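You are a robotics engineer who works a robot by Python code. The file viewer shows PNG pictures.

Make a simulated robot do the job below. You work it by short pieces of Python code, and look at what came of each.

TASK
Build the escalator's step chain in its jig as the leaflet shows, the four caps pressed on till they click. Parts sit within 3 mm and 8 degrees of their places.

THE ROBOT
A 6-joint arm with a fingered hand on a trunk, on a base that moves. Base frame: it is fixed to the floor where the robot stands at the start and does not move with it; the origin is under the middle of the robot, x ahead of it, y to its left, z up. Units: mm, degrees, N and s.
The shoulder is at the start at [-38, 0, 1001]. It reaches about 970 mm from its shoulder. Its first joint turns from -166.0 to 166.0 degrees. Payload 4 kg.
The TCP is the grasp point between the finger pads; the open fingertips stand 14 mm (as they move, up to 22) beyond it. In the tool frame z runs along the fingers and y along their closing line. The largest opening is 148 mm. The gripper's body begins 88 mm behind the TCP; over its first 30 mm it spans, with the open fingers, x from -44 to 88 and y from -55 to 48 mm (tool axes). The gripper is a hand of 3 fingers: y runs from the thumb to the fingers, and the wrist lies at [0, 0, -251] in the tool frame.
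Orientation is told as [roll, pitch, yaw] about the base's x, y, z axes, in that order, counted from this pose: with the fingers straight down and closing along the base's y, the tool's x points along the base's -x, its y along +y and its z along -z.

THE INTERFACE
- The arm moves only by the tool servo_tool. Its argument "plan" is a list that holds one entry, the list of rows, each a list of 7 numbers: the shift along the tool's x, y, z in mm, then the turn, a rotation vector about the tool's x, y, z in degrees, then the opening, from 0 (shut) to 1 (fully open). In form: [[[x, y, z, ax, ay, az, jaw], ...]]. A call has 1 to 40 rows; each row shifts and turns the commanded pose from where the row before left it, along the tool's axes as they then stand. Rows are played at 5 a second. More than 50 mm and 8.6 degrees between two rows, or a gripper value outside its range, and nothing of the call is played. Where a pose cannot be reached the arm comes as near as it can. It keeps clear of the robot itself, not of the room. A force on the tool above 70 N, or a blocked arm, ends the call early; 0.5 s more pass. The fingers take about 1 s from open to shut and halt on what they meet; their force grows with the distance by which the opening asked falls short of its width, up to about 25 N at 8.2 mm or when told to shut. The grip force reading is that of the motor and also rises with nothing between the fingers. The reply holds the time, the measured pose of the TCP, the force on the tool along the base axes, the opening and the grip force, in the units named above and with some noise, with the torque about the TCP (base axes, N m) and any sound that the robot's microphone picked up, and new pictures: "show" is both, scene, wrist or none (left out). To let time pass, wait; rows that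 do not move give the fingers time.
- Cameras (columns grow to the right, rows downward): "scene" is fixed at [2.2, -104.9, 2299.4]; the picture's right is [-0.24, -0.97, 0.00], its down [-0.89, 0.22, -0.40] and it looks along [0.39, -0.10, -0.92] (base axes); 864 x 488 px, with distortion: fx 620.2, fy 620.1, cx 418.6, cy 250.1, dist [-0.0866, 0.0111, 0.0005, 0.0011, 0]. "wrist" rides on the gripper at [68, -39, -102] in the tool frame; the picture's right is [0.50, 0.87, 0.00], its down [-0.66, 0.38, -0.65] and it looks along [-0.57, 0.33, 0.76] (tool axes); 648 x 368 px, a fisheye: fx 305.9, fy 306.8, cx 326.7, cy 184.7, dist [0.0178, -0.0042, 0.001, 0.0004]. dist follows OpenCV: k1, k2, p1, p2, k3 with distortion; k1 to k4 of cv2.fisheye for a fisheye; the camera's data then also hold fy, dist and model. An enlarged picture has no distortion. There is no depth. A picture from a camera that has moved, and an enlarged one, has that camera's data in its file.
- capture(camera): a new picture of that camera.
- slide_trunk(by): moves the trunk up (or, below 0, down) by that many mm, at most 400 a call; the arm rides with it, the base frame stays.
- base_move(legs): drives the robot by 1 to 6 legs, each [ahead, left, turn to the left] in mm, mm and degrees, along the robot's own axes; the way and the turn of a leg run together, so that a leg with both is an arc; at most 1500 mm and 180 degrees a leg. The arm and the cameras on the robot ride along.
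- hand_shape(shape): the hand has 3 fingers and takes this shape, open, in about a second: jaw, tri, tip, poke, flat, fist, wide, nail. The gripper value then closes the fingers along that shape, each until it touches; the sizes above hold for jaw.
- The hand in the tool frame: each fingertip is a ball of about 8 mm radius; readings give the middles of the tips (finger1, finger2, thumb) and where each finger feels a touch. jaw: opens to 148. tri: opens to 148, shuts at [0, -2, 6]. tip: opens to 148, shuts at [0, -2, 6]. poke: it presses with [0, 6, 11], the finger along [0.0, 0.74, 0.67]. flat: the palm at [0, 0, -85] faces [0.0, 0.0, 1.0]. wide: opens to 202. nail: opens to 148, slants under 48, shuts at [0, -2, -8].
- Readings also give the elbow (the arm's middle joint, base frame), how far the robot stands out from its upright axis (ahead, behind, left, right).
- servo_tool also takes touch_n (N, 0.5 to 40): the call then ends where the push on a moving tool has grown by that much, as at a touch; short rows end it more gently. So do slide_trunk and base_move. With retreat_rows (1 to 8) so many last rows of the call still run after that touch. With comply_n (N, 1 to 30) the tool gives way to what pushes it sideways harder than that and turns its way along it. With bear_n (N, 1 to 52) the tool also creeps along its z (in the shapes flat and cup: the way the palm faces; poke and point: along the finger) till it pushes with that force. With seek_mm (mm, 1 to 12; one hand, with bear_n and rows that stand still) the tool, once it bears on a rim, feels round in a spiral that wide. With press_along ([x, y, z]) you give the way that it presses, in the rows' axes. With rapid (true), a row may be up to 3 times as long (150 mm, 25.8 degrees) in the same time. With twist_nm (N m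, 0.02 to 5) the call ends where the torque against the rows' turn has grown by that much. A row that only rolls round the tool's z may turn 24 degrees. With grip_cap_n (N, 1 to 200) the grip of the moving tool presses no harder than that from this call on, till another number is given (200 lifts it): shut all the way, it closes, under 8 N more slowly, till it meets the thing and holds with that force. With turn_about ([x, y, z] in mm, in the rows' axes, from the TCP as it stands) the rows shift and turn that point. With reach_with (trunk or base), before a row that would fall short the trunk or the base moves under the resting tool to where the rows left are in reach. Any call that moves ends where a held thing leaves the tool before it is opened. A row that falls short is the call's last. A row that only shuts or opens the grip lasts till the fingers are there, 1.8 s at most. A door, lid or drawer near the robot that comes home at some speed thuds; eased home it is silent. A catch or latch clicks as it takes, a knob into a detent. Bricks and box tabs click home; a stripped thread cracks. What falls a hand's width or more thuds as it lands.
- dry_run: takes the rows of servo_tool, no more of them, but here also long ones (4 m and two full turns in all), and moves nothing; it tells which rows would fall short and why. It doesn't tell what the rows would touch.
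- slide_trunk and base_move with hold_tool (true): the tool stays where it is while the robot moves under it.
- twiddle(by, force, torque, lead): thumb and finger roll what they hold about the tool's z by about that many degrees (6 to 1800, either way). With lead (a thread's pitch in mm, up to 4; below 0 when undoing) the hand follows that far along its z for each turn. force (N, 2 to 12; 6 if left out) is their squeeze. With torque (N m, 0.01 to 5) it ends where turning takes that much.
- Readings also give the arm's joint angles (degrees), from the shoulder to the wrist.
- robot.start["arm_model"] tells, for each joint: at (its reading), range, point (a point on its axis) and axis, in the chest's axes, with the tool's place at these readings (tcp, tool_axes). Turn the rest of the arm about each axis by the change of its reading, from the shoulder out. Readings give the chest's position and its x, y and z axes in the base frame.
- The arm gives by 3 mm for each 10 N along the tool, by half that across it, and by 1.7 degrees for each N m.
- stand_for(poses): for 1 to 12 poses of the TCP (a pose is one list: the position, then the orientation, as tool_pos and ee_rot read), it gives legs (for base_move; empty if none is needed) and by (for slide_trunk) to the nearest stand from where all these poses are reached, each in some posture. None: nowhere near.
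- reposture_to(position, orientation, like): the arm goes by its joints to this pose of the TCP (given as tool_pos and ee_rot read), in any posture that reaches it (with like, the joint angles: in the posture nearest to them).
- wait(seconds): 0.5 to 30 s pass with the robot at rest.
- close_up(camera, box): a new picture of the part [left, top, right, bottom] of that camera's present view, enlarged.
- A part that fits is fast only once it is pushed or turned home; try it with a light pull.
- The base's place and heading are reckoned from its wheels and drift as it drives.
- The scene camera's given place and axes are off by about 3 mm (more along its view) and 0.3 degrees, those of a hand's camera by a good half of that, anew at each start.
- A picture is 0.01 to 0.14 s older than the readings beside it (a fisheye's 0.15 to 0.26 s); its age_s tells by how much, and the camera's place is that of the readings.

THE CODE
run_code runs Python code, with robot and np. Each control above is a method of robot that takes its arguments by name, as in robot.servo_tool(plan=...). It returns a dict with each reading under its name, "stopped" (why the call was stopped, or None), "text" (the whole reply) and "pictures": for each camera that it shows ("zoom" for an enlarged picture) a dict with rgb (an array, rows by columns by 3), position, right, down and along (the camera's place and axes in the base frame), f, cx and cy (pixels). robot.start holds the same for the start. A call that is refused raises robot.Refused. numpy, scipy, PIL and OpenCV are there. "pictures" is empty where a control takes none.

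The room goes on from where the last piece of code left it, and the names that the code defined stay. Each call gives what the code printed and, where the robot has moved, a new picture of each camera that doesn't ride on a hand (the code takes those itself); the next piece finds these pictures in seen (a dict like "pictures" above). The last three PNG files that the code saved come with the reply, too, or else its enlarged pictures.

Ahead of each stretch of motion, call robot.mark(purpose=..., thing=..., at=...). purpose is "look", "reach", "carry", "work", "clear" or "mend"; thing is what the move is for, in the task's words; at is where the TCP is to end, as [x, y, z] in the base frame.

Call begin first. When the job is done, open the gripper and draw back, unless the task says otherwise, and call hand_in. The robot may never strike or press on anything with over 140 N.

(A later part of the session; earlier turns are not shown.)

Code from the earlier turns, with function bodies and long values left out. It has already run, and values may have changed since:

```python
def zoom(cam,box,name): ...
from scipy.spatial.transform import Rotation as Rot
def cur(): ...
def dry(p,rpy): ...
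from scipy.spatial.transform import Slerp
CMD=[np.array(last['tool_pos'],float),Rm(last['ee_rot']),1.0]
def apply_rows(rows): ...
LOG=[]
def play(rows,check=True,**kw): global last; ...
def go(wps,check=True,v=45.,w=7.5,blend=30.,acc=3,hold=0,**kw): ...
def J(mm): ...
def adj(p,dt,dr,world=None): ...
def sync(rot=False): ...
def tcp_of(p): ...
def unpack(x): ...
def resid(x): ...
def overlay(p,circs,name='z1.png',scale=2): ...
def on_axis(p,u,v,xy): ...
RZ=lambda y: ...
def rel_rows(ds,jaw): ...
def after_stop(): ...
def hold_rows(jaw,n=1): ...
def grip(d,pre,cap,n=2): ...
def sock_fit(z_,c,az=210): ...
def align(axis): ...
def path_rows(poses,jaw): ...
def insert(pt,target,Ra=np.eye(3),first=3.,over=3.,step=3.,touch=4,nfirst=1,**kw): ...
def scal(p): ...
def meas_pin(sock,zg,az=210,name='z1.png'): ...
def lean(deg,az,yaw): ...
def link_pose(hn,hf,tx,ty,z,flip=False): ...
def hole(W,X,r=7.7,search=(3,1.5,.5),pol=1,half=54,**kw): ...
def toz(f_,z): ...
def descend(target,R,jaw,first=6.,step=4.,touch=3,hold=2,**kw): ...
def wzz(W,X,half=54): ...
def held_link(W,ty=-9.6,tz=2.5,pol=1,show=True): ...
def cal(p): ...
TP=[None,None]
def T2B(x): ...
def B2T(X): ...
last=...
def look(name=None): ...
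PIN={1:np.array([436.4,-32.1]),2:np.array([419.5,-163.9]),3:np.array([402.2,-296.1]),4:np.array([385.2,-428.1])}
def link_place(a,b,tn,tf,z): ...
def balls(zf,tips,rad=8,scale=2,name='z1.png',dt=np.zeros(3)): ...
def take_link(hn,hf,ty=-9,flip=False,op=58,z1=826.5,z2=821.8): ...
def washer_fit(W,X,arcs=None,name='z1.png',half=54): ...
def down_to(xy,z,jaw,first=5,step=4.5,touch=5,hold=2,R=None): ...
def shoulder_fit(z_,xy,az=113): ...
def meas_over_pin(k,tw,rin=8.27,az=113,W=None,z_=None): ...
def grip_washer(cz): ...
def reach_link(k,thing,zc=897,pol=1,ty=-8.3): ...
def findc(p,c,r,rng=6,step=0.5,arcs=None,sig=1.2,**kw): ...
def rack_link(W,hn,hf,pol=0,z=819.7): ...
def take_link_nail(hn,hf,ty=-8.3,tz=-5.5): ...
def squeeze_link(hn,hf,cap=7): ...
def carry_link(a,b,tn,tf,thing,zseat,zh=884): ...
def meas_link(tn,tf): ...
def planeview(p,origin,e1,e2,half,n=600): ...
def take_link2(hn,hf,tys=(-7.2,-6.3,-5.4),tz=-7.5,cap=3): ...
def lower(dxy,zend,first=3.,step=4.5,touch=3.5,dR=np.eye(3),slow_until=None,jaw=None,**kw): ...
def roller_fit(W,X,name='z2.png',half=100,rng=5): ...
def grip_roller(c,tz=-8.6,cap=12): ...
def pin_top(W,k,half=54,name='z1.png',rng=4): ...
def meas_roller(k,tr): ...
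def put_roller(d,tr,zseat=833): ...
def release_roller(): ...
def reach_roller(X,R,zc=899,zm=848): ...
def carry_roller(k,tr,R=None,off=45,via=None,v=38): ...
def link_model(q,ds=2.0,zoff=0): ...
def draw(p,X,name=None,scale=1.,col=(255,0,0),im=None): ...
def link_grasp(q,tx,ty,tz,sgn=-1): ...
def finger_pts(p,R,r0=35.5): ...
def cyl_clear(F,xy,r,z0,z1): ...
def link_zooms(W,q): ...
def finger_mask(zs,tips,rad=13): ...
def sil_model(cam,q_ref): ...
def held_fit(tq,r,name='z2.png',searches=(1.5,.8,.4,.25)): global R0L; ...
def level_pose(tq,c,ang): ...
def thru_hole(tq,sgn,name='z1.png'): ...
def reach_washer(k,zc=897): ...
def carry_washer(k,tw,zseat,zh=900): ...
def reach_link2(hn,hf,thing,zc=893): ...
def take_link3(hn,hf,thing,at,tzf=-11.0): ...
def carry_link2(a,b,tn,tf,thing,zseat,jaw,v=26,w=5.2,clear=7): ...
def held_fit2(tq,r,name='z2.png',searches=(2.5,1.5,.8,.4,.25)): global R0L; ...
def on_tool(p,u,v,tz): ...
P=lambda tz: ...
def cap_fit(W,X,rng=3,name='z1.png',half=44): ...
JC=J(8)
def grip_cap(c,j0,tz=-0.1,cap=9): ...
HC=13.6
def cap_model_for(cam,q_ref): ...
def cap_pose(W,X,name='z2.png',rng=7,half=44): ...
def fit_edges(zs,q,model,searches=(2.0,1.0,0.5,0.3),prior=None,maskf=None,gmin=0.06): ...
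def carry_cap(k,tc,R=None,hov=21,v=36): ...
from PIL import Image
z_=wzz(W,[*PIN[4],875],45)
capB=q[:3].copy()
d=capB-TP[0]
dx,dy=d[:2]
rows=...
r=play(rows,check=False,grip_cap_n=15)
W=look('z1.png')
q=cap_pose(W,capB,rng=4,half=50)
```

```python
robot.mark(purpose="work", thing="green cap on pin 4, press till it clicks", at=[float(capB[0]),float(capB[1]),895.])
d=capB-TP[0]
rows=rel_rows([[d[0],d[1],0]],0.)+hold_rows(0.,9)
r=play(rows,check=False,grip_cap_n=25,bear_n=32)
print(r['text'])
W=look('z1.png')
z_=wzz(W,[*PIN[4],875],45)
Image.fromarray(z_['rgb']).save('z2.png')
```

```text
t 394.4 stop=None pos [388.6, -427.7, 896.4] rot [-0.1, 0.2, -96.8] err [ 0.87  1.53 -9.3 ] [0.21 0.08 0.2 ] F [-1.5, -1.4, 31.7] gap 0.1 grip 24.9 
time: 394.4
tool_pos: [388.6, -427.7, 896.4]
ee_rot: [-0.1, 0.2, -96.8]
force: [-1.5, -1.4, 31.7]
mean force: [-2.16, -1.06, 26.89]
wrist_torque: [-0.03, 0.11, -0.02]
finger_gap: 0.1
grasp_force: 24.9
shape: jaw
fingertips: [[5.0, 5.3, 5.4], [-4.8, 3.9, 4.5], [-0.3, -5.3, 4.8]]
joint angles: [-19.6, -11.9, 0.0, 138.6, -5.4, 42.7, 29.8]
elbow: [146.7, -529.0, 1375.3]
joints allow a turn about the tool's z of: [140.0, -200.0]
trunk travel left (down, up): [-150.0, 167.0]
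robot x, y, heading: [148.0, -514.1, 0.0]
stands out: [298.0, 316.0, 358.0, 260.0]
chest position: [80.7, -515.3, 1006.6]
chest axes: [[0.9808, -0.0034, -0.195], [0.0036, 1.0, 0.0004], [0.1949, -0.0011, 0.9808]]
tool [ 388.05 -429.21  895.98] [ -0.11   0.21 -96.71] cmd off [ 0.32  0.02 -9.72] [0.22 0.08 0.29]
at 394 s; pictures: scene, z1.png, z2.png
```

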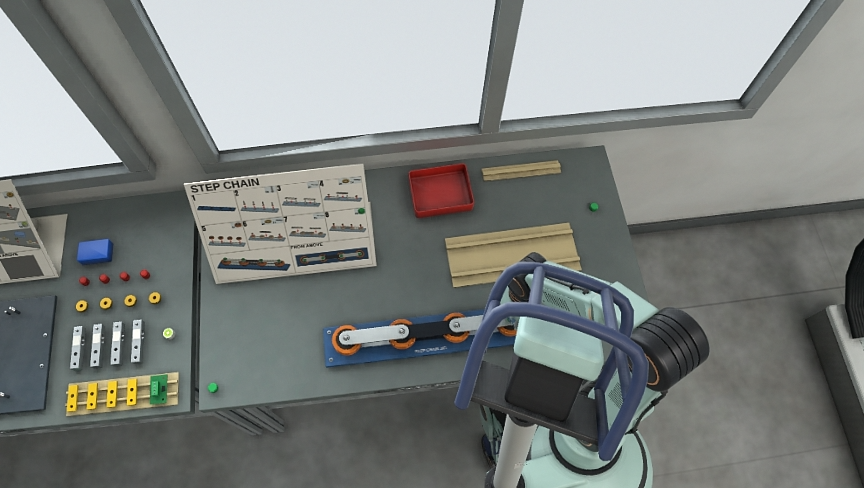

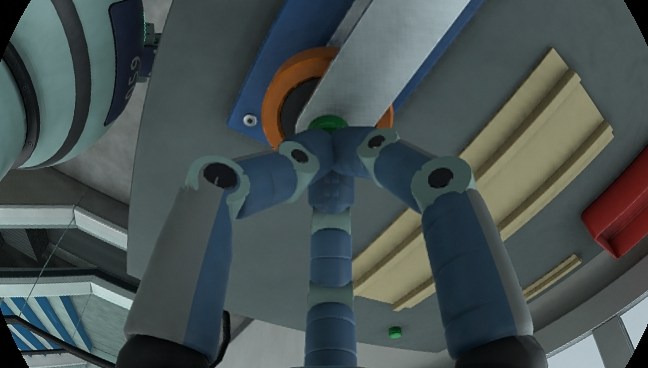

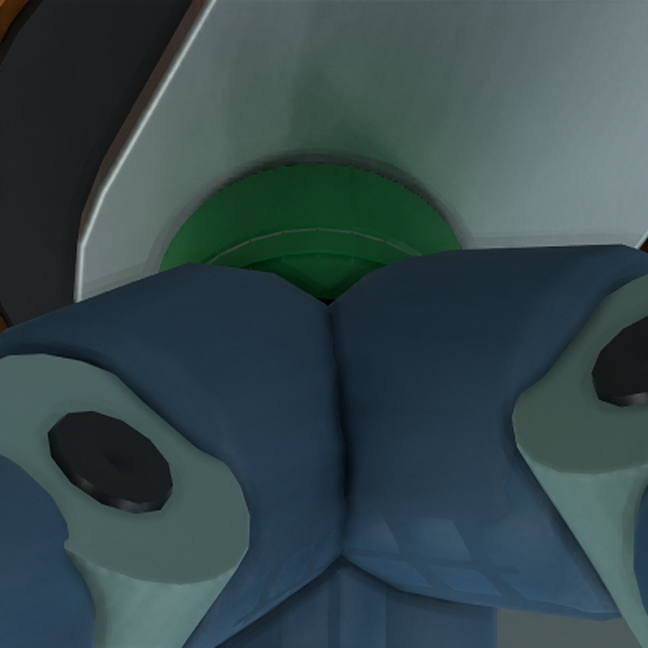

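```python
def cap_overlay(W,top,name,half=40):
    z_=wzz(W,np.array(top)-[0,0,8],half)
    q_=np.r_[top,0,0,0]; m=cap_model_for(z_['position'],q_); draw(z_,m(q_)[0],name); return z_
cap_overlay(W,capB,'z2.png')
p=zoom('scene',[300,160,390,225],'z3.png')
print(robot.start.keys())
print([k for k in last.keys()])
snd=[(r_['time'],r_.get('sound')) for _,r_ in LOG if r_.get('sound')]
print(snd)
```

```text
dict_keys(['stopped', 'text', 'time', 'tool_pos', 'ee_rot', 'force', 'wrist_torque', 'finger_gap', 'grasp_force', 'shape', 'fingertips', 'joint angles', 'elbow', 'trunk travel left (down, up)', 'robot x, y, heading', 'stands out', 'chest position', 'chest axes', 'pictures', 'arm_model'])
['stopped', 'text', 'time', 'tool_pos', 'ee_rot', 'force', 'mean force', 'wrist_torque', 'finger_gap', 'grasp_force', 'shape', 'fingertips', 'joint angles', 'elbow', "joints allow a turn about the tool's z of", 'trunk travel left (down, up)', 'robot x, y, heading', 'stands out', 'chest position', 'chest axes', 'pictures']
[]
at 394 s; pictures: z2.png, z3.png
```

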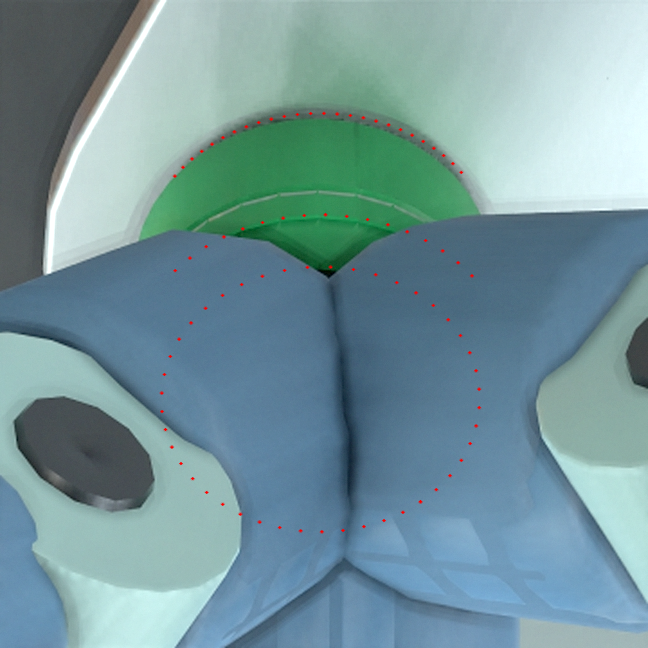

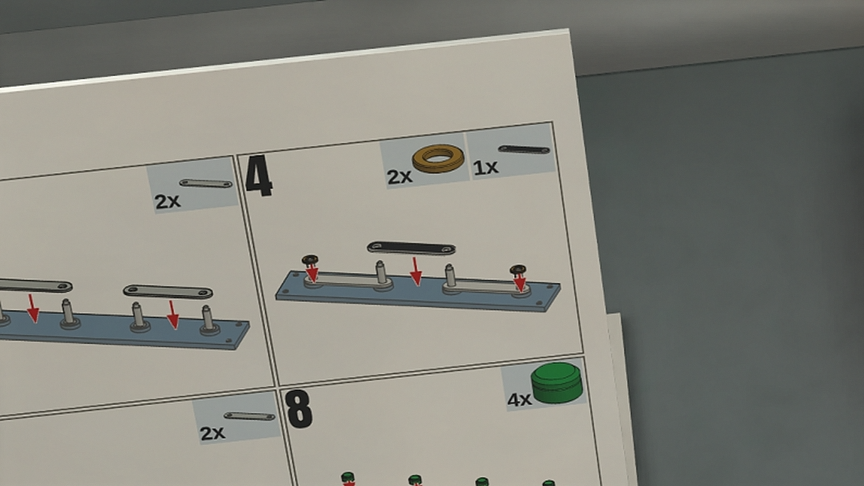

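```python
keys={}
for _,r_ in LOG:
    for k in r_: keys.setdefault(k,[]).append(r_['time'])
for k,v in keys.items(): print(k,len(v),v[-1])
for _,r_ in LOG:
    t=r_['text'].lower()
    if any(w in t for w in ('click','thud','sound','heard','crack')): print(r_['time'],[l for l in r_['text'].split('\n') if any(w in l.lower() for w in ('click','thud','sound','heard','crack'))])
for _,r_ in LOG[-7:-3]: print(r_['text'][:600]); print('--')
p=zoom('scene',[300,200,390,260],'z3.png')
```

```text
stopped 164 394.4
text 164 394.4
time 164 394.4
tool_pos 164 394.4
ee_rot 164 394.4
force 164 394.4
wrist_torque 164 394.4
finger_gap 164 394.4
grasp_force 164 394.4
shape 164 394.4
fingertips 164 394.4
joint angles 164 394.4
elbow 164 394.4
joints allow a turn about the tool's z of 164 394.4
trunk travel left (down, up) 164 394.4
robot x, y, heading 164 394.4
stands out 164 394.4
chest position 164 394.4
chest axes 164 394.4
pictures 164 394.4
mean force 120 394.4
touch 107 389.1
stopped in row 8 3 102.5
stopped in row 7 4 370.3
stopped in row 17 2 90.6
stopped in row 18 1 124.8
stopped in row 16 3 167.1
stopped in row 15 3 253.9
stopped in row 14 2 317.7
stopped in row 6 2 387.3
stopped in row 11 1 237.3
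stopped in row 10 1 290.5
stopped in row 9 1 304.9
stopped in row 5 1 306.8
stopped in row 3 1 355.1
heard 1 387.3
387.3 ['heard: snap']
time: 380.7
tool_pos: [492.6, -758.9, 821.9]
ee_rot: [0.1, 0.0, -96.8]
force: [0.0, -0.3, -0.4]
mean force: [-0.27, 0.09, -0.27]
wrist_torque: [0.0, -0.01, 0.0]
finger_gap: 28.2
grasp_force: 8.8
shape: jaw
fingertips: [[11.4, 5.9, 2.7], [-11.0, 6.4, 3.6], [0.4, -22.8, 4.8]]
touch: [[8.4, 2.2, 2.8], [-6.4, 0.5, 2.8], [1.2, -16.9, 3.6]]
joint angles: [34.0, 17.7, 0.0, 113.7, 10.0, 39.6, -34.7]
elbow: [300.5, -597.8, 1312.3]
joints allow a turn about the tool's z of: [200.0, -130.0]
trunk travel left (down, up): [-150.0, 167.0]
robot x, y, heading: [148.0, -514.1, 0.0]
stands out: [404.0, 316.0, 
--
time: 384.2
tool_pos: [391.2, -428.9, 912.8]
ee_rot: [0.1, 0.0, -96.8]
force: [0.2, -0.8, 0.2]
mean force: [-0.04, 0.18, -0.57]
wrist_torque: [0.02, 0.02, -0.03]
finger_gap: 27.8
grasp_force: 9.1
shape: jaw
fingertips: [[11.4, 5.1, 4.4], [-10.7, 5.0, 2.3], [0.4, -22.8, 4.8]]
touch: [[8.6, 0.5, 3.5], [-7.3, 0.7, 4.0], [1.0, -18.6, 5.6]]
joint angles: [-19.4, -13.8, 0.0, 137.2, -5.3, 46.0, 29.3]
elbow: [136.6, -531.8, 1373.7]
joints allow a turn about the tool's z of: [140.0, -200.0]
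trunk travel left (down, up): [-150.0, 167.0]
robot x, y, heading: [148.0, -514.1, 0.0]
stands out: [300.0, 316.0
--
time: 385.3
tool_pos: [397.2, -430.7, 895.8]
ee_rot: [0.1, 0.0, -96.8]
force: [0.7, 0.7, 0.2]
wrist_torque: [0.01, -0.01, 0.02]
finger_gap: 27.8
grasp_force: 8.6
shape: jaw
fingertips: [[11.4, 5.1, 4.4], [-10.7, 5.0, 2.3], [0.4, -22.8, 4.8]]
touch: [[7.5, 0.5, 4.4], [-6.2, 0.9, 4.3], [0.7, -17.5, 5.4]]
joint angles: [-18.8, -11.1, 0.0, 137.9, -5.4, 42.6, 29.0]
elbow: [152.5, -526.7, 1377.4]
joints allow a turn about the tool's z of: [140.0, -200.0]
trunk travel left (down, up): [-150.0, 167.0]
robot x, y, heading: [148.0, -514.1, 0.0]
stands out: [305.0, 316.0, 358.0, 260.0]
chest position: [8
--
time: 387.3
tool_pos: [396.0, -429.6, 882.0]
ee_rot: [0.0, 0.0, -96.7]
force: [0.3, -1.3, 1.7]
wrist_torque: [0.04, 0.05, 0.02]
finger_gap: 28.1
grasp_force: 8.6
shape: jaw
fingertips: [[11.8, 4.5, 2.6], [-10.7, 5.0, 2.3], [-0.5, -23.8, 5.2]]
touch: [[7.0, 0.5, 3.4], [-8.7, 0.0, 2.0], [1.1, -18.0, 5.0]]
joint angles: [-18.6, -9.4, 0.0, 138.9, -5.6, 39.9, 29.1]
elbow: [162.5, -525.0, 1375.4]
joints allow a turn about the tool's z of: [140.0, -200.0]
trunk travel left (down, up): [-150.0, 167.0]
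robot x, y, heading: [148.0, -514.1, 0.0]
stands out: [305.0, 316.0, 358.0, 260.0]
chest position: [8
--
at 394 s; pictures: z3.png
```

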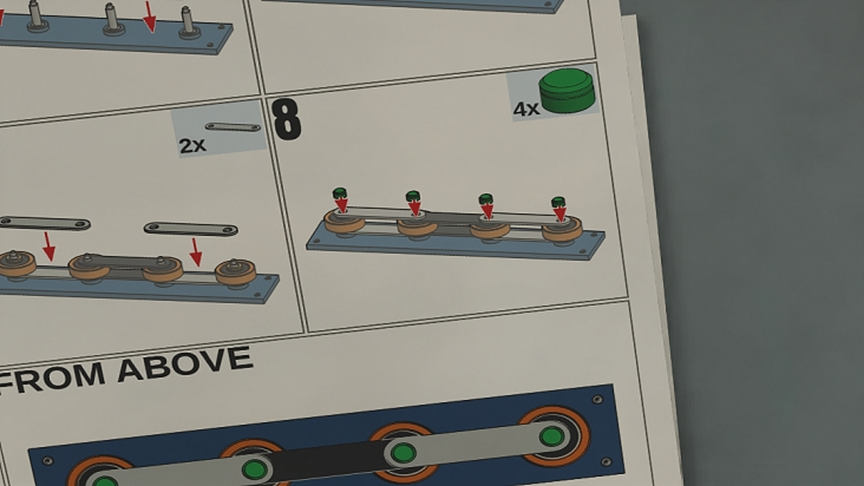

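```python
def play(rows,check=True,**kw):
    global last
    if check:
        t=robot.dry_run(plan=[rows])['text'].split('\n')[0]
        if 'every row is in reach' not in t: raise RuntimeError(t)
    r=robot.servo_tool(plan=[rows],**kw); last=r
    CMD[:]=apply_rows(rows)
    pm,Rmm=cur()
    e=pm-CMD[0]; er=Rot.from_matrix(Rmm@CMD[1].T).as_rotvec(degrees=True)
    LOG.append((CMD[0].copy(),r))
    print(f"t {r['time']} stop={r['stopped']} pos {r['tool_pos']} rot {r['ee_rot']} err {e} {er} F {r['force']} gap {r['finger_gap']} grip {r['grasp_force']}", ('HEARD '+str(r.get('heard'))) if r.get('heard') else '')
    return r
CMD[0][2]-=10.
A=np.array([652.0,-758.5,815.6]); R=CMD[1]
robot.mark(purpose="reach", thing="second green cap", at=[652.0,-758.5,816.])
p0=CMD[0].copy()
r=go([(p0+[0,0,38],R,0.),(np.r_[p0[:2]*0.6+A[:2]*0.4,925],R,J(24)),(A+[-12,15,58],R,J(56)),(A+[0,0,30],R,J(56))],hold=3,v=42,blend=25,acc=3,grip_cap_n=9)
W=look('z1.png')
q=cap_pose(W,A,rng=9,half=44)
```

```text
t 397.9 stop=None pos [655.2, -753.7, 844.7] rot [-0.2, 0.1, -96.8] err [ 3.19  4.81 -0.9 ] [0.12 0.19 0.2 ] F [0.3, 0.2, 0.6] gap 55.0 grip 0.0 
tool [ 653.17 -755.25  842.92] [ -0.24   0.18 -96.74] cmd off [ 1.16  3.27 -2.68] [0.2  0.22 0.26]
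n 91 med 0.037
cap top [ 648.95 -759.    813.31] [-4.31 -3.63 29.62] tilt [0.78 0.71]
at 398 s; pictures: scene, z1.png, z2.png
```

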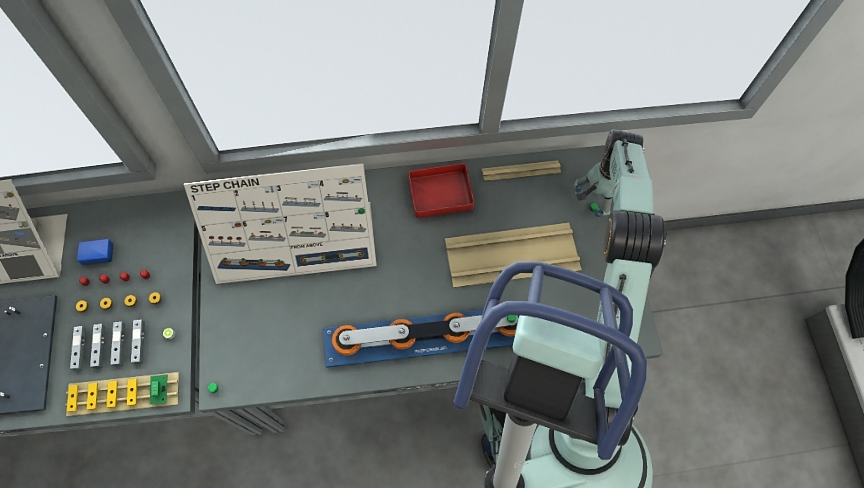

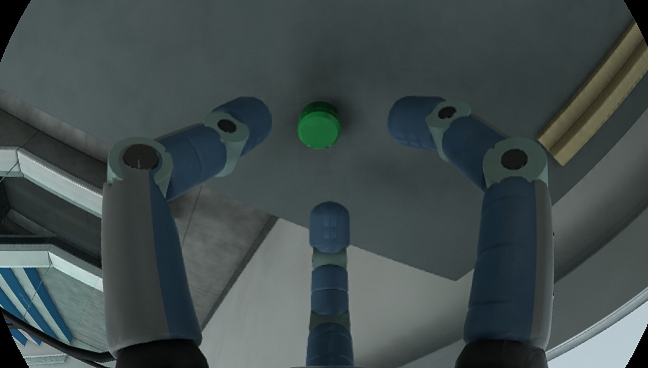

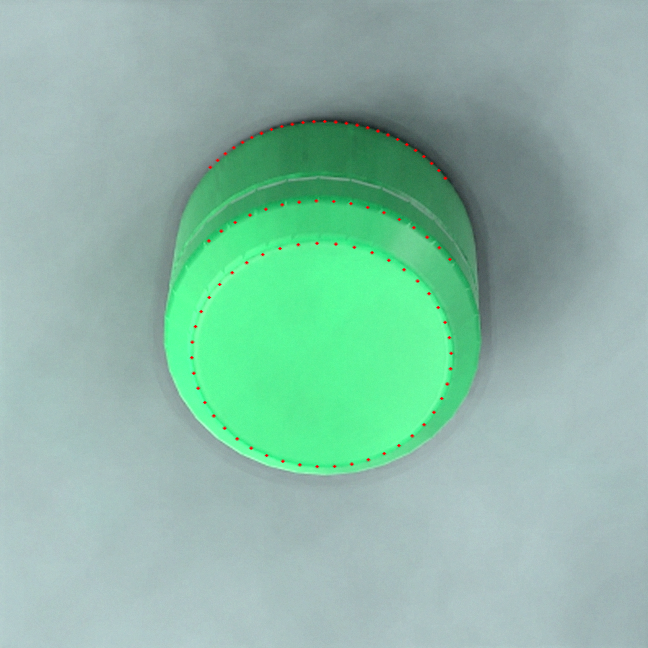

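```python
robot.mark(purpose="reach", thing="second green cap", at=[float(q[0]),float(q[1]),813.5])
tc,r=grip_cap(q[:3],56,tz=-0.3)
W=look('z1.png')
q=cap_pose(W,T2B(tc),rng=7); tc=B2T(q[:3])
```

```text
t 400.2 stop=stopped in row 7: the held thing left the tool; the commanded pose is now the measured one pos [650.1, -759.7, 813.7] rot [-0.2, 0.1, -96.8] err [ 0.64 -0.84  0.7 ] [0.12 0.19 0.2 ] F [-1.1, -0.2, -0.1] gap 27.7 grip 8.8 
[[15.3, 7.8, 3.8], [-12.9, 8.5, 2.9], [-0.8, -18.9, 4.3]] [[8.9, 5.6, 4.3], [-8.3, 3.9, 4.0], [-0.2, -13.5, 5.0]] [-0.38, -0.25, -0.14]
tool [ 648.72 -759.96  814.16] [ -0.22   0.17 -96.73] cmd off [-0.74 -1.11  1.16] [0.19 0.2  0.27]
cap [ 647.54 -759.56  814.46] [ 0.26 -1.22 -0.3 ] 18.14 0.96 by size [ 647.2  -758.79  815.58] [ 0.99 -1.65 -1.42]
tool [ 648.72 -759.96  814.16] [ -0.22   0.17 -96.73] cmd off [0. 0. 0.] [0.19 0.2  0.27]
n 90 med 0.028
cap top [ 647.21 -758.85  815.63] [ 0.93 -1.63 -1.46] tilt [ 0.49 -1.63]
at 400 s; pictures: scene, z3.png, z1.png, z2.png
```

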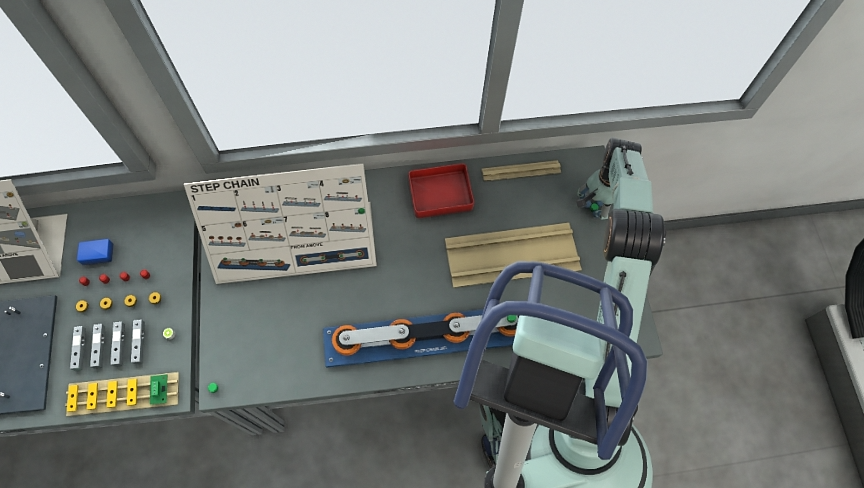

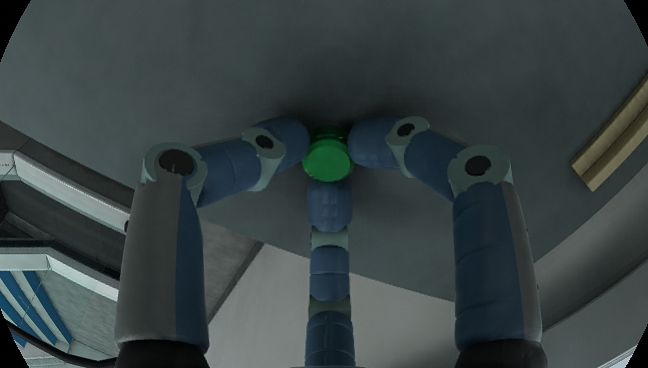

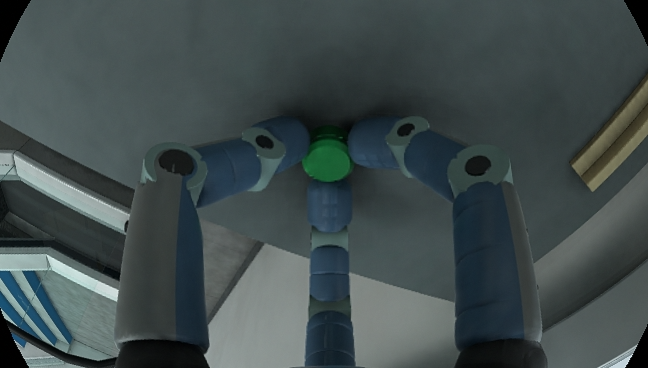

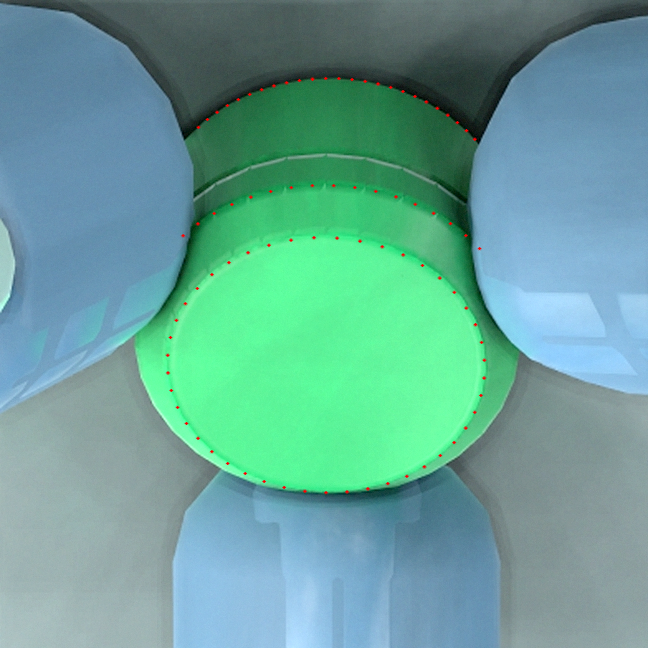

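```python
def carry_cap2(k,tc,R=None,hov=21,v=36,lift=14):
    R=CMD[1] if R is None else R
    tgt=np.r_[PIN[k],877.4+hov+HC]-R@tc
    p0=CMD[0].copy(); u=tgt-p0; u[2]=0; L=np.linalg.norm(u); u/=L; S_=Slerp([0,1],Rot.from_matrix([CMD[1],R]))
    r=go([(p0+[0,0,lift],CMD[1],JC),(np.r_[(p0+u*L*0.3)[:2],tgt[2]+2],S_([0.3]).as_matrix()[0],JC),(tgt+[0,0,10]-u*12,R,JC),(tgt,R,JC)],hold=3,v=v,blend=25,acc=4,w=7)
    print(r['fingertips'],r.get('touch')); return r
robot.mark(purpose="carry", thing="second green cap to pin 3", at=[float(PIN[3][0])+5,float(PIN[3][1]),882.])
r=carry_cap2(3,np.array([0.5,-5.5,-1.6]))
W=look('z1.png')
q=cap_pose(W,T2B([0.5,-5.5,-1.6]),rng=7); tc=B2T(q[:3])
```

```text
t 404.8 stop=None pos [410.2, -296.6, 913.2] rot [-0.2, 0.1, -96.8] err [0.12 1.05 2.8 ] [0.12 0.19 0.2 ] F [-0.3, -1.1, 0.6] gap 25.8 grip 9.0 
[[13.3, 7.4, 4.0], [-12.5, 6.9, 3.8], [0.3, -19.0, 5.3]] [[10.3, 4.8, 4.8], [-7.5, 4.0, 3.7], [0.7, -13.1, 5.6]]
tool [ 410.02 -297.9   912.68] [ -0.21   0.15 -96.73] cmd off [-0.06 -0.25  2.28] [0.17 0.19 0.27]
n 89 med 0.029
cap top [ 407.88 -296.5   913.59] [ 1.14 -2.3  -0.9 ] tilt [ 0.09 -1.11]
at 405 s; pictures: scene, z1.png, z2.png
```

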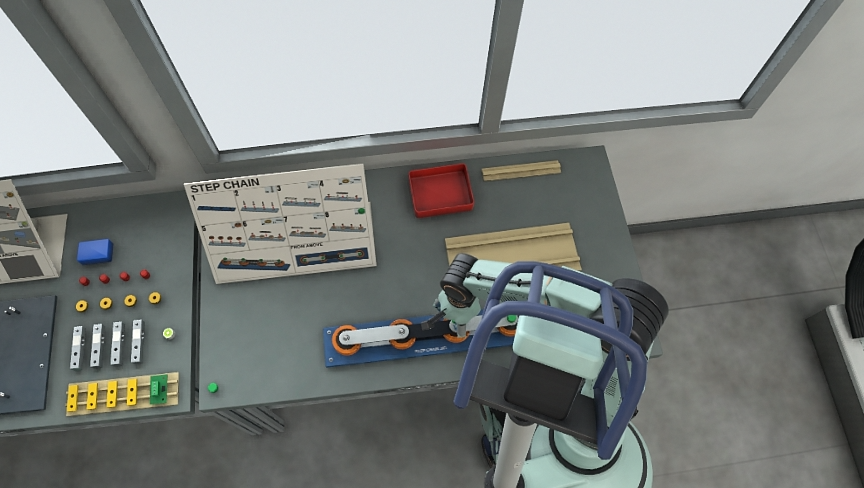

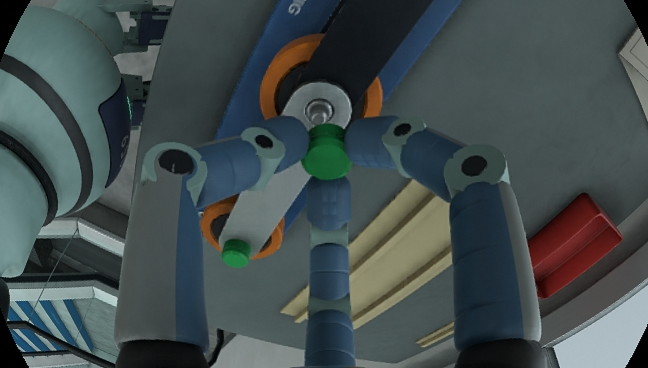

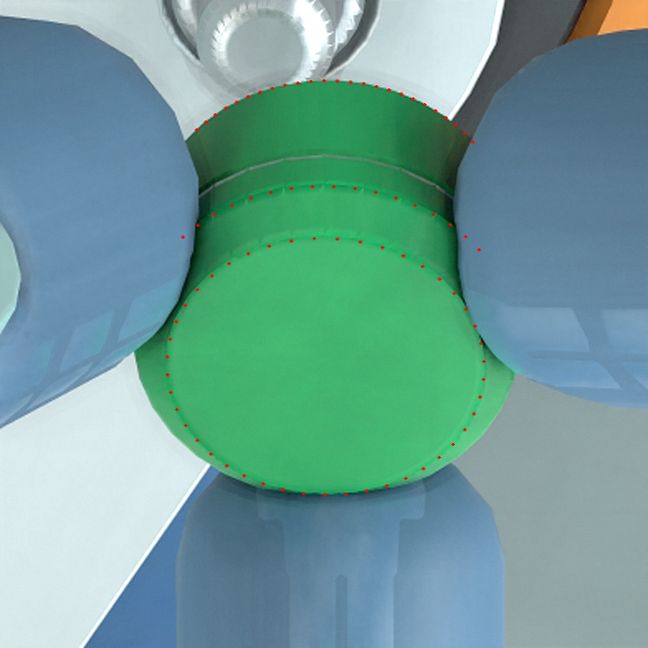

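```python
z_=wzz(W,[*PIN[3],870],40)
f_=shoulder_fit(z_,PIN[3],az=113); print({k:v for k,v in f_.items() if k in('c','r','score','n','rms')})
th=np.radians(np.arange(0,360,8)); U=np.stack([np.cos(th),np.sin(th),0*th],1)
draw(z_,np.r_[f_['c']+U*6.77, f_['c']+[0,0,8.83]+U*3.2],'z2.png')
print('offset',f_['c'][:2]-q[:2])
```

```text
{'c': array([ 404.1 , -297.7 ,  868.57]), 'r': 6.77, 'score': np.float64(116.93262951468994)}
offset [-3.78 -1.2 ]
at 405 s; pictures: z2.png
```

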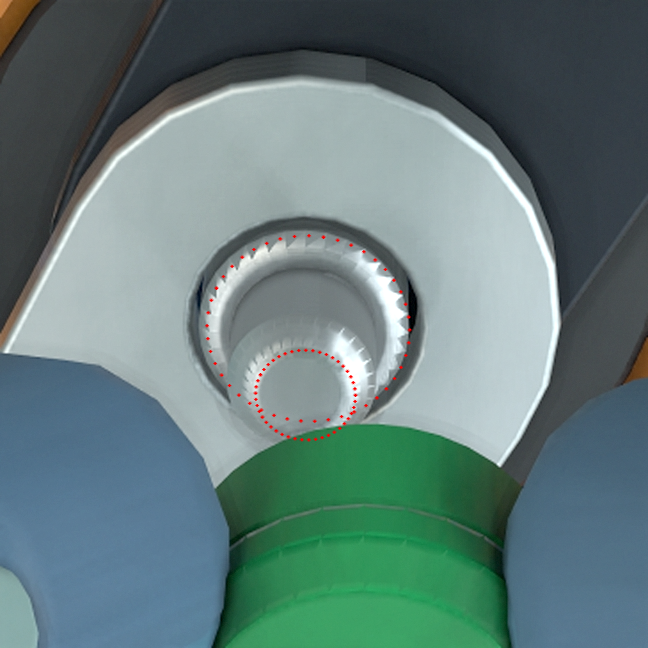

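```python
off=np.array([-4.3,-1.0])
zhome=TP[0][2]-(q[2]-884.2)
robot.mark(purpose="work", thing="second green cap on pin 3, press till it clicks", at=[float(TP[0][0]+off[0]),float(TP[0][1]+off[1]),float(zhome)])
tgt=CMD[0]+[off[0],off[1],896.-q[2]]
r=go([(tgt+[0,0,6],CMD[1],JC),(tgt,CMD[1],JC)],v=8,blend=3,acc=2)
W=look(); e=tgt[:2]-TP[0][:2]; print('rest',e)
e=np.clip(e,-1.5,1.5)
r=lower(e,zhome-4,first=2,step=2.5,slow_until=0,jaw=JC,touch=6)
W=look('z1.png')
q=cap_pose(W,T2B(tc),rng=5)
```

```text
t 406.1 stop=None pos [405.9, -298.5, 896.3] rot [-0.2, 0.1, -96.8] err [0.18 0.4  1.22] [0.12 0.19 0.2 ] F [-0.5, 0.1, -0.5] gap 25.2 grip 9.0 
tool [ 405.33 -299.06  895.06] [ -0.18   0.1  -96.85] cmd off [-0.39 -0.15 -0.02] [0.12 0.16 0.15]
rest [0.39 0.15]
t 407.9 stop=stopped in row 6: the force on the tool changed by as much as was asked; the commanded pose now lies on the row's line, as far along as the tool got pos [405.3, -298.2, 882.8] rot [-0.2, 0.1, -96.8] err [-0.42  0.7   3.52] [0.12 0.19 0.2 ] F [0.1, -0.4, -0.4] gap 24.9 grip 8.8 HEARD snap
[[14.5, 7.7, 3.3], [-12.0, 7.2, 4.0], [0.2, -18.4, 4.5]] [[9.8, 5.0, 4.6], [-7.6, 4.0, 4.2], [-0.5, -13.1, 4.9]]
tool [ 406.62 -298.88  882.07] [ -0.27   0.12 -96.82] cmd off [ 0.9   0.03 -0.73] [0.16 0.25 0.18]
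n 88 med 0.028
cap top [ 404.66 -297.17  882.87] [ 1.46 -2.16 -0.79] tilt [0.09 0.75]
at 408 s; pictures: scene, z1.png, z2.png
```

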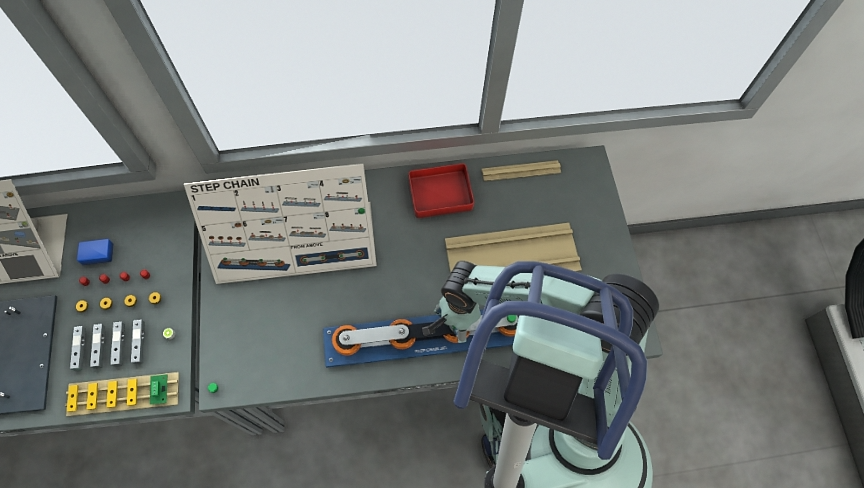

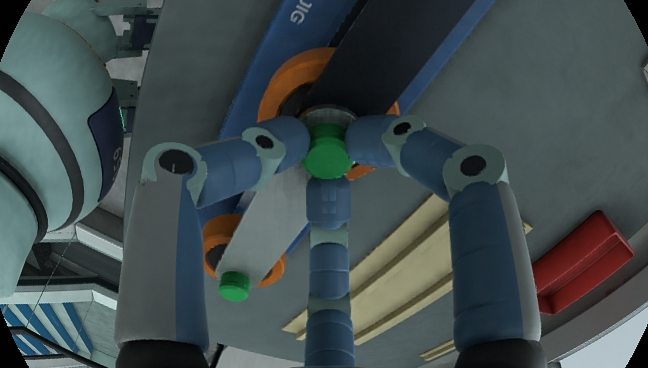

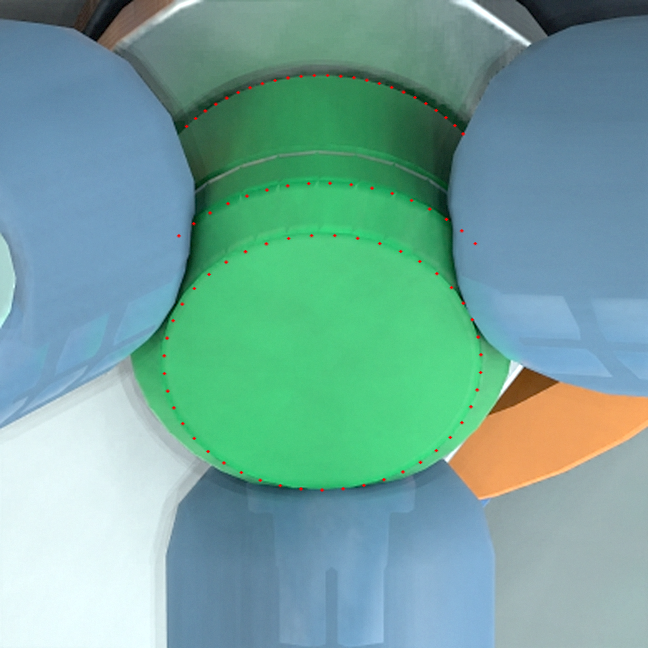

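```python
robot.mark(purpose="work", thing="second green cap, light pull to check", at=[float(x) for x in CMD[0]+[0,0,2]])
r=play(rel_rows([[0,0,0.9]]*6,JC),check=False,touch_n=2.5)
if r['stopped']: after_stop()
print(r['fingertips'],r.get('touch'),r.get('mean force'))
W=look('z1.png')
q2=cap_pose(W,q[:3],rng=4)
```

```text
t 409.0 stop=stopped in row 3: the force on the tool changed by as much as was asked; the commanded pose now lies on the row's line, as far along as the tool got pos [405.3, -298.0, 882.9] rot [-0.2, 0.1, -96.8] err [-1.32  0.88 -4.57] [0.12 0.19 0.2 ] F [-0.2, 0.4, -0.9] gap 25.2 grip 9.2 
[[13.4, 8.4, 4.5], [-12.7, 6.7, 3.9], [0.2, -18.4, 4.5]] [[9.7, 5.3, 4.6], [-8.0, 4.2, 3.3], [-0.2, -12.9, 4.9]] None
tool [ 406.64 -298.64  882.16] [ -0.27   0.14 -96.8 ] cmd off [ 0.02  0.24 -0.74] [0.17 0.25 0.2 ]
n 90 med 0.034
cap top [ 404.74 -297.16  883.02] [ 1.24 -2.07 -0.85] tilt [0.25 0.25]
at 409 s; pictures: scene, z1.png, z2.png
```

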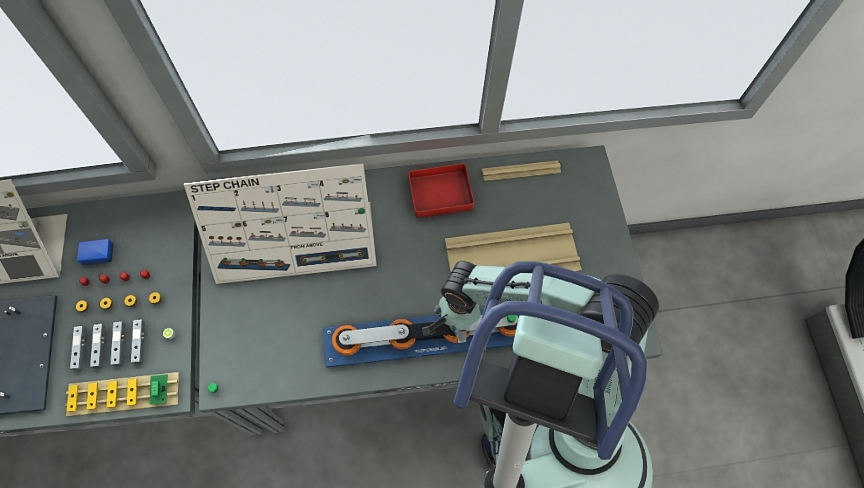

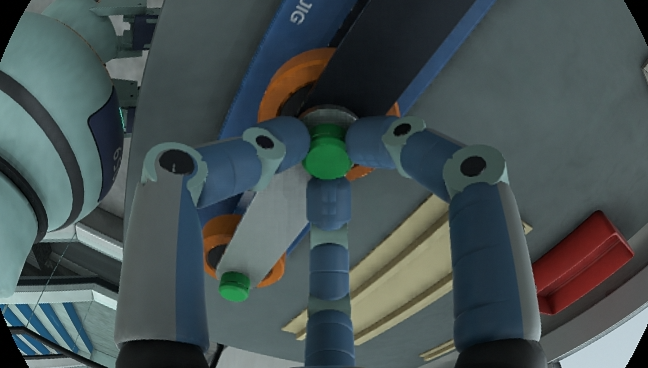

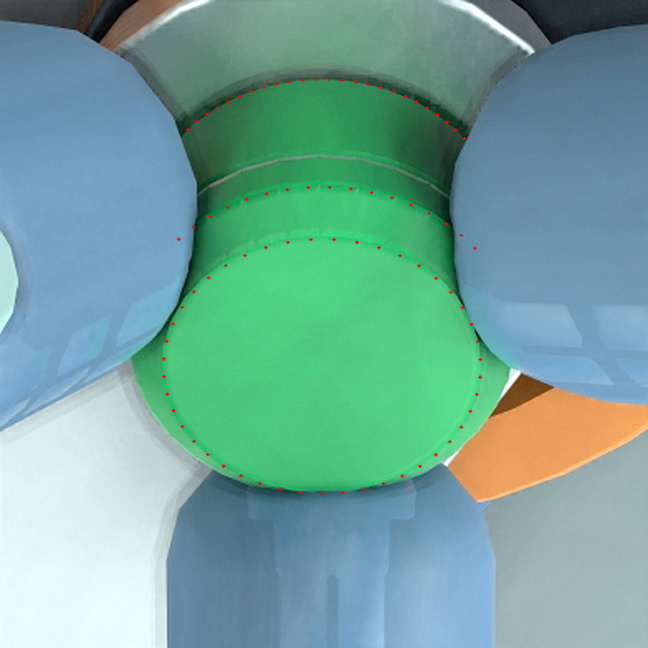

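```python
z_=wzz(W,[*PIN[4],876],30); Image.fromarray(z_['rgb']).save('z3.png')
qb=cap_pose(W,capB,rng=5,half=30)
print(W['position'])
```

```text
n 90 med 0.038
cap top [ 388.18 -424.47  885.29] [-127.13   -3.44   -3.44] tilt [1.96 0.57]
[ 375.24 -228.1   984.11]
at 409 s; pictures: z3.png, z2.png
```

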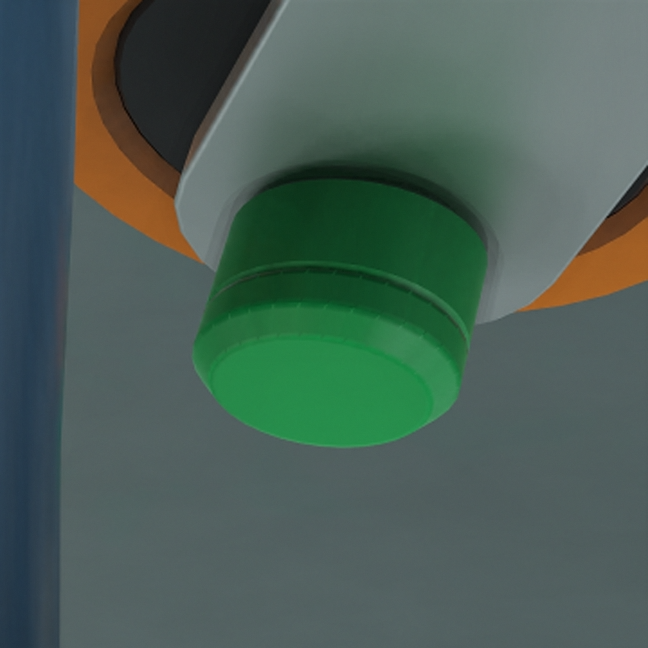

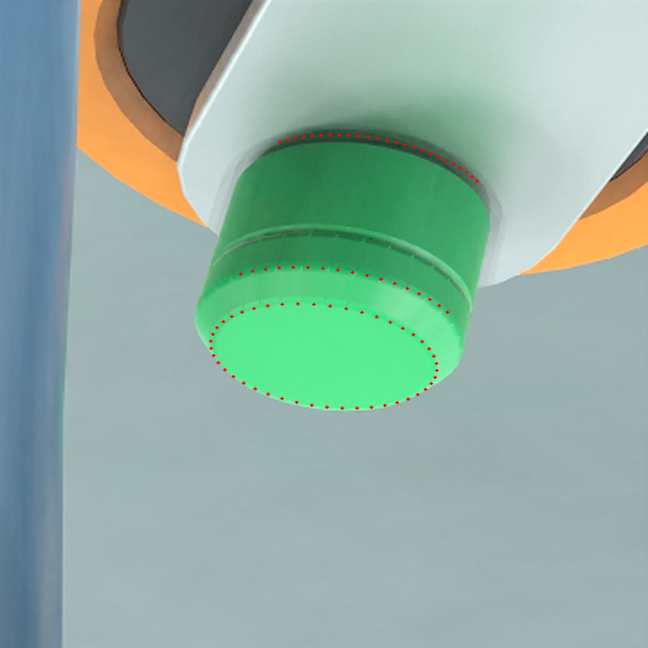

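```python
am=robot.start['arm_model']; print(am)
print(last['text'])
p=zoom('scene',[420,230,690,382],'z1.png')
```

```text
{'at': [67.57, 6.58, 0.0, 81.65, 10.5, 87.42, -157.66], 'range': [[-164.0, 164.0], [-84.0, 118.0], [0.0, 0.0], [2.0, 147.0], [-164.0, 164.0], [-115.0, 115.0], [-172.0, 172.0]], 'point': [[30.0, 0.0, -167.5], [30.0, 0.0, 0.0], [34.9, -11.9, 111.6], [60.8, -74.6, 367.6], [102.5, -175.7, 409.0], [192.2, -392.8, 416.2], [206.0, -392.8, 347.6]], 'axis': [[0.0, 0.0, -1.0], [0.9243, 0.3816, 0.0], [0.0, 0.0, 0.0], [0.9243, 0.3816, 0.0], [0.3814, -0.9239, 0.0308], [0.9067, 0.3804, 0.1821], [0.1969, 0.0, -0.9804]], 'slides': [False, False, False, False, False, False, False], 'tcp': [241.5, -392.8, 170.4], 'tool_axes': [[-0.9804, -0.0003, -0.1969], [-0.0003, 1.0, -0.0001], [0.1969, 0.0, -0.9804]]}
time: 409.0
tool_pos: [405.3, -298.0, 882.9]
ee_rot: [-0.2, 0.1, -96.8]
force: [-0.2, 0.4, -0.9]
wrist_torque: [0.01, 0.01, 0.01]
finger_gap: 25.2
grasp_force: 9.2
shape: jaw
fingertips: [[13.4, 8.4, 4.5], [-12.7, 6.7, 3.9], [0.2, -18.4, 4.5]]
touch: [[9.7, 5.3, 4.6], [-8.0, 4.2, 3.3], [-0.2, -12.9, 4.9]]
joint angles: [-39.4, 1.3, 0.0, 127.0, -10.1, 43.4, 52.9]
elbow: [218.9, -486.6, 1359.9]
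joints allow a turn about the tool's z of: [120.0, -220.0]
trunk travel left (down, up): [-150.0, 167.0]
robot x, y, heading: [148.0, -514.1, 0.0]
stands out: [318.0, 316.0, 358.0, 260.0]
chest position: [80.9, -514.6, 1005.4]
chest axes: [[0.9806, -0.0035, -0.1961], [0.0036, 1.0, -0.0001], [0.1961, -0.0006, 0.9806]]
stopped in row 3: the force on the tool changed by as much as was asked; the commanded pose now lies on the row's line, as far along as the tool got
at 409 s; pictures: z1.png
```

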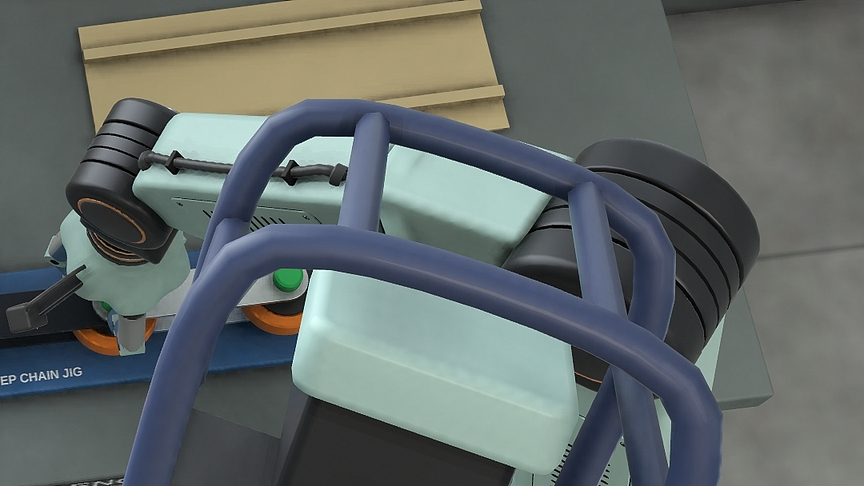

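```python
for P in [(700,-515,1300),(560,-515,1500),(400,-515,1600),(850,-515,815),(900,-515,815),(830,-515,1000)]:
    print(P,dry(P,[0,0,-90])); print()
```

```text
(700, -515, 1300) would fall short: row 1 (row 1: joint 5 at its end (1 is at the shoulder); short by 104.0 mm and 1.0 degrees; the last pose is in reach with the trunk moved by 150.0 mm; with reach_with the robot looks for a place from which the rows are in reach)
fingertips at the last pose, as now bent (base frame): [[708.0, -502.0, 1297.0], [707.0, -529.0, 1297.0], [682.0, -516.0, 1297.0]]

(560, -515, 1500) would fall short: row 1 (row 1: joint 5 at its end (1 is at the shoulder); short by 227.0 mm and 2.0 degrees; no clear posture reaches the last pose from here; with reach_with the robot looks for a place from which the rows are in reach)
fingertips at the last pose, as now bent (base frame): [[568.0, -502.0, 1497.0], [567.0, -529.0, 1497.0], [542.0, -516.0, 1497.0]]

(400, -515, 1600) would fall short: row 1 (row 1: joint 5 at its end (1 is at the shoulder); short by 306.0 mm and 3.0 degrees; no clear posture reaches the last pose from here; with reach_with the robot looks for a place from which the rows are in reach)
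fingertips at the last pose, as now bent (base frame): [[408.0, -502.0, 1597.0], [407.0, -529.0, 1597.0], [382.0, -516.0, 1597.0]]

(850, -515, 815) would fall short: row 1 (row 1: the arm is stretched; short by 22.0 mm and 0.0 degrees; the last pose is in reach with the trunk moved by 150.0 mm; with reach_with the robot looks for a place from which the rows are in reach)
fingertips at the last pose, as now bent (base frame): [[859.0, -502.0, 812.0], [858.0, -529.0, 812.0], [833.0, -516.0, 812.0]]

(900, -515, 815) would fall short: row 1 (row 1: the arm is stretched; short by 78.0 mm and 1.0 degrees; no clear posture reaches the last pose from here; it does with the base 100.0 mm ahead and 0.0 to the left and the trunk moved by 150.0; it does with the tool turned by [0.0, -30.0, 0.0] degrees about the base axes; with reach_with the robot looks for a place from which the rows are in reach)
fingertips at the last pose, as now bent (base frame): [[909.0, -502.0, 812.0], [908.0, -529.0, 812.0], [883.0, -516.0, 812.0]]

(830, -515, 1000) would fall short: row 1 (row 1: the arm is stretched; short by 44.0 mm and 1.0 degrees; the last pose is in reach with the trunk moved by 150.0 mm; with reach_with the robot looks for a place from which the rows are in reach)
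fingertips at the last pose, as now bent (base frame): [[838.0, -502.0, 997.0], [837.0, -529.0, 997.0], [812.0, -516.0, 997.0]]
at 409 s; pictures: scene
```

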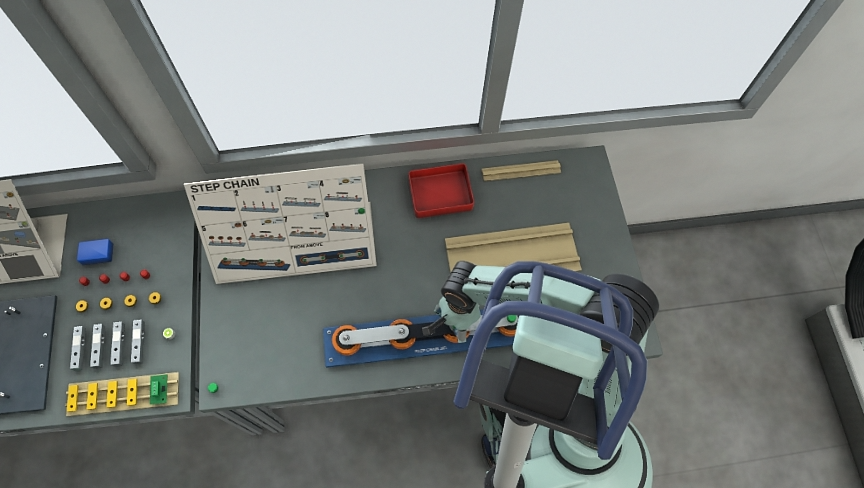

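```python
import re
def okup(P):
    t=dry(P,[0,0,-90])
    m=re.search(r'in reach with the trunk moved by (-?[\d.]+)',t)
    return ('every row is in reach' in t, float(m.group(1)) if m else None)
res=[]
for z in (700,815,950,1100,1200):
    lo,hi=700,950
    for i in range(8):
        mid=(lo+hi)/2; a,b=okup((mid,-515,z))
        if a or b is not None: lo=mid; bb=b
        else: hi=mid
    res.append((lo,z+251,bb)); print(res[-1])
from scipy.optimize import least_squares
P=np.array([r_[:2] for r_ in res if r_[2]==150.])
s=least_squares(lambda q:np.hypot(P[:,0]-q[0],P[:,1]-q[1])-q[2],[150,1150,720]); print(s.x,s.fun)
```

```text
(849.4140625, 951, -100.0)
(853.3203125, 1066, 150.0)
(857.2265625, 1201, 150.0)
(830.859375, 1351, 150.0)
(793.75, 1451, 150.0)
[ 147.05 1153.78  711.72] [-0.01  0.03 -0.03  0.01]
at 409 s; pictures: scene
```

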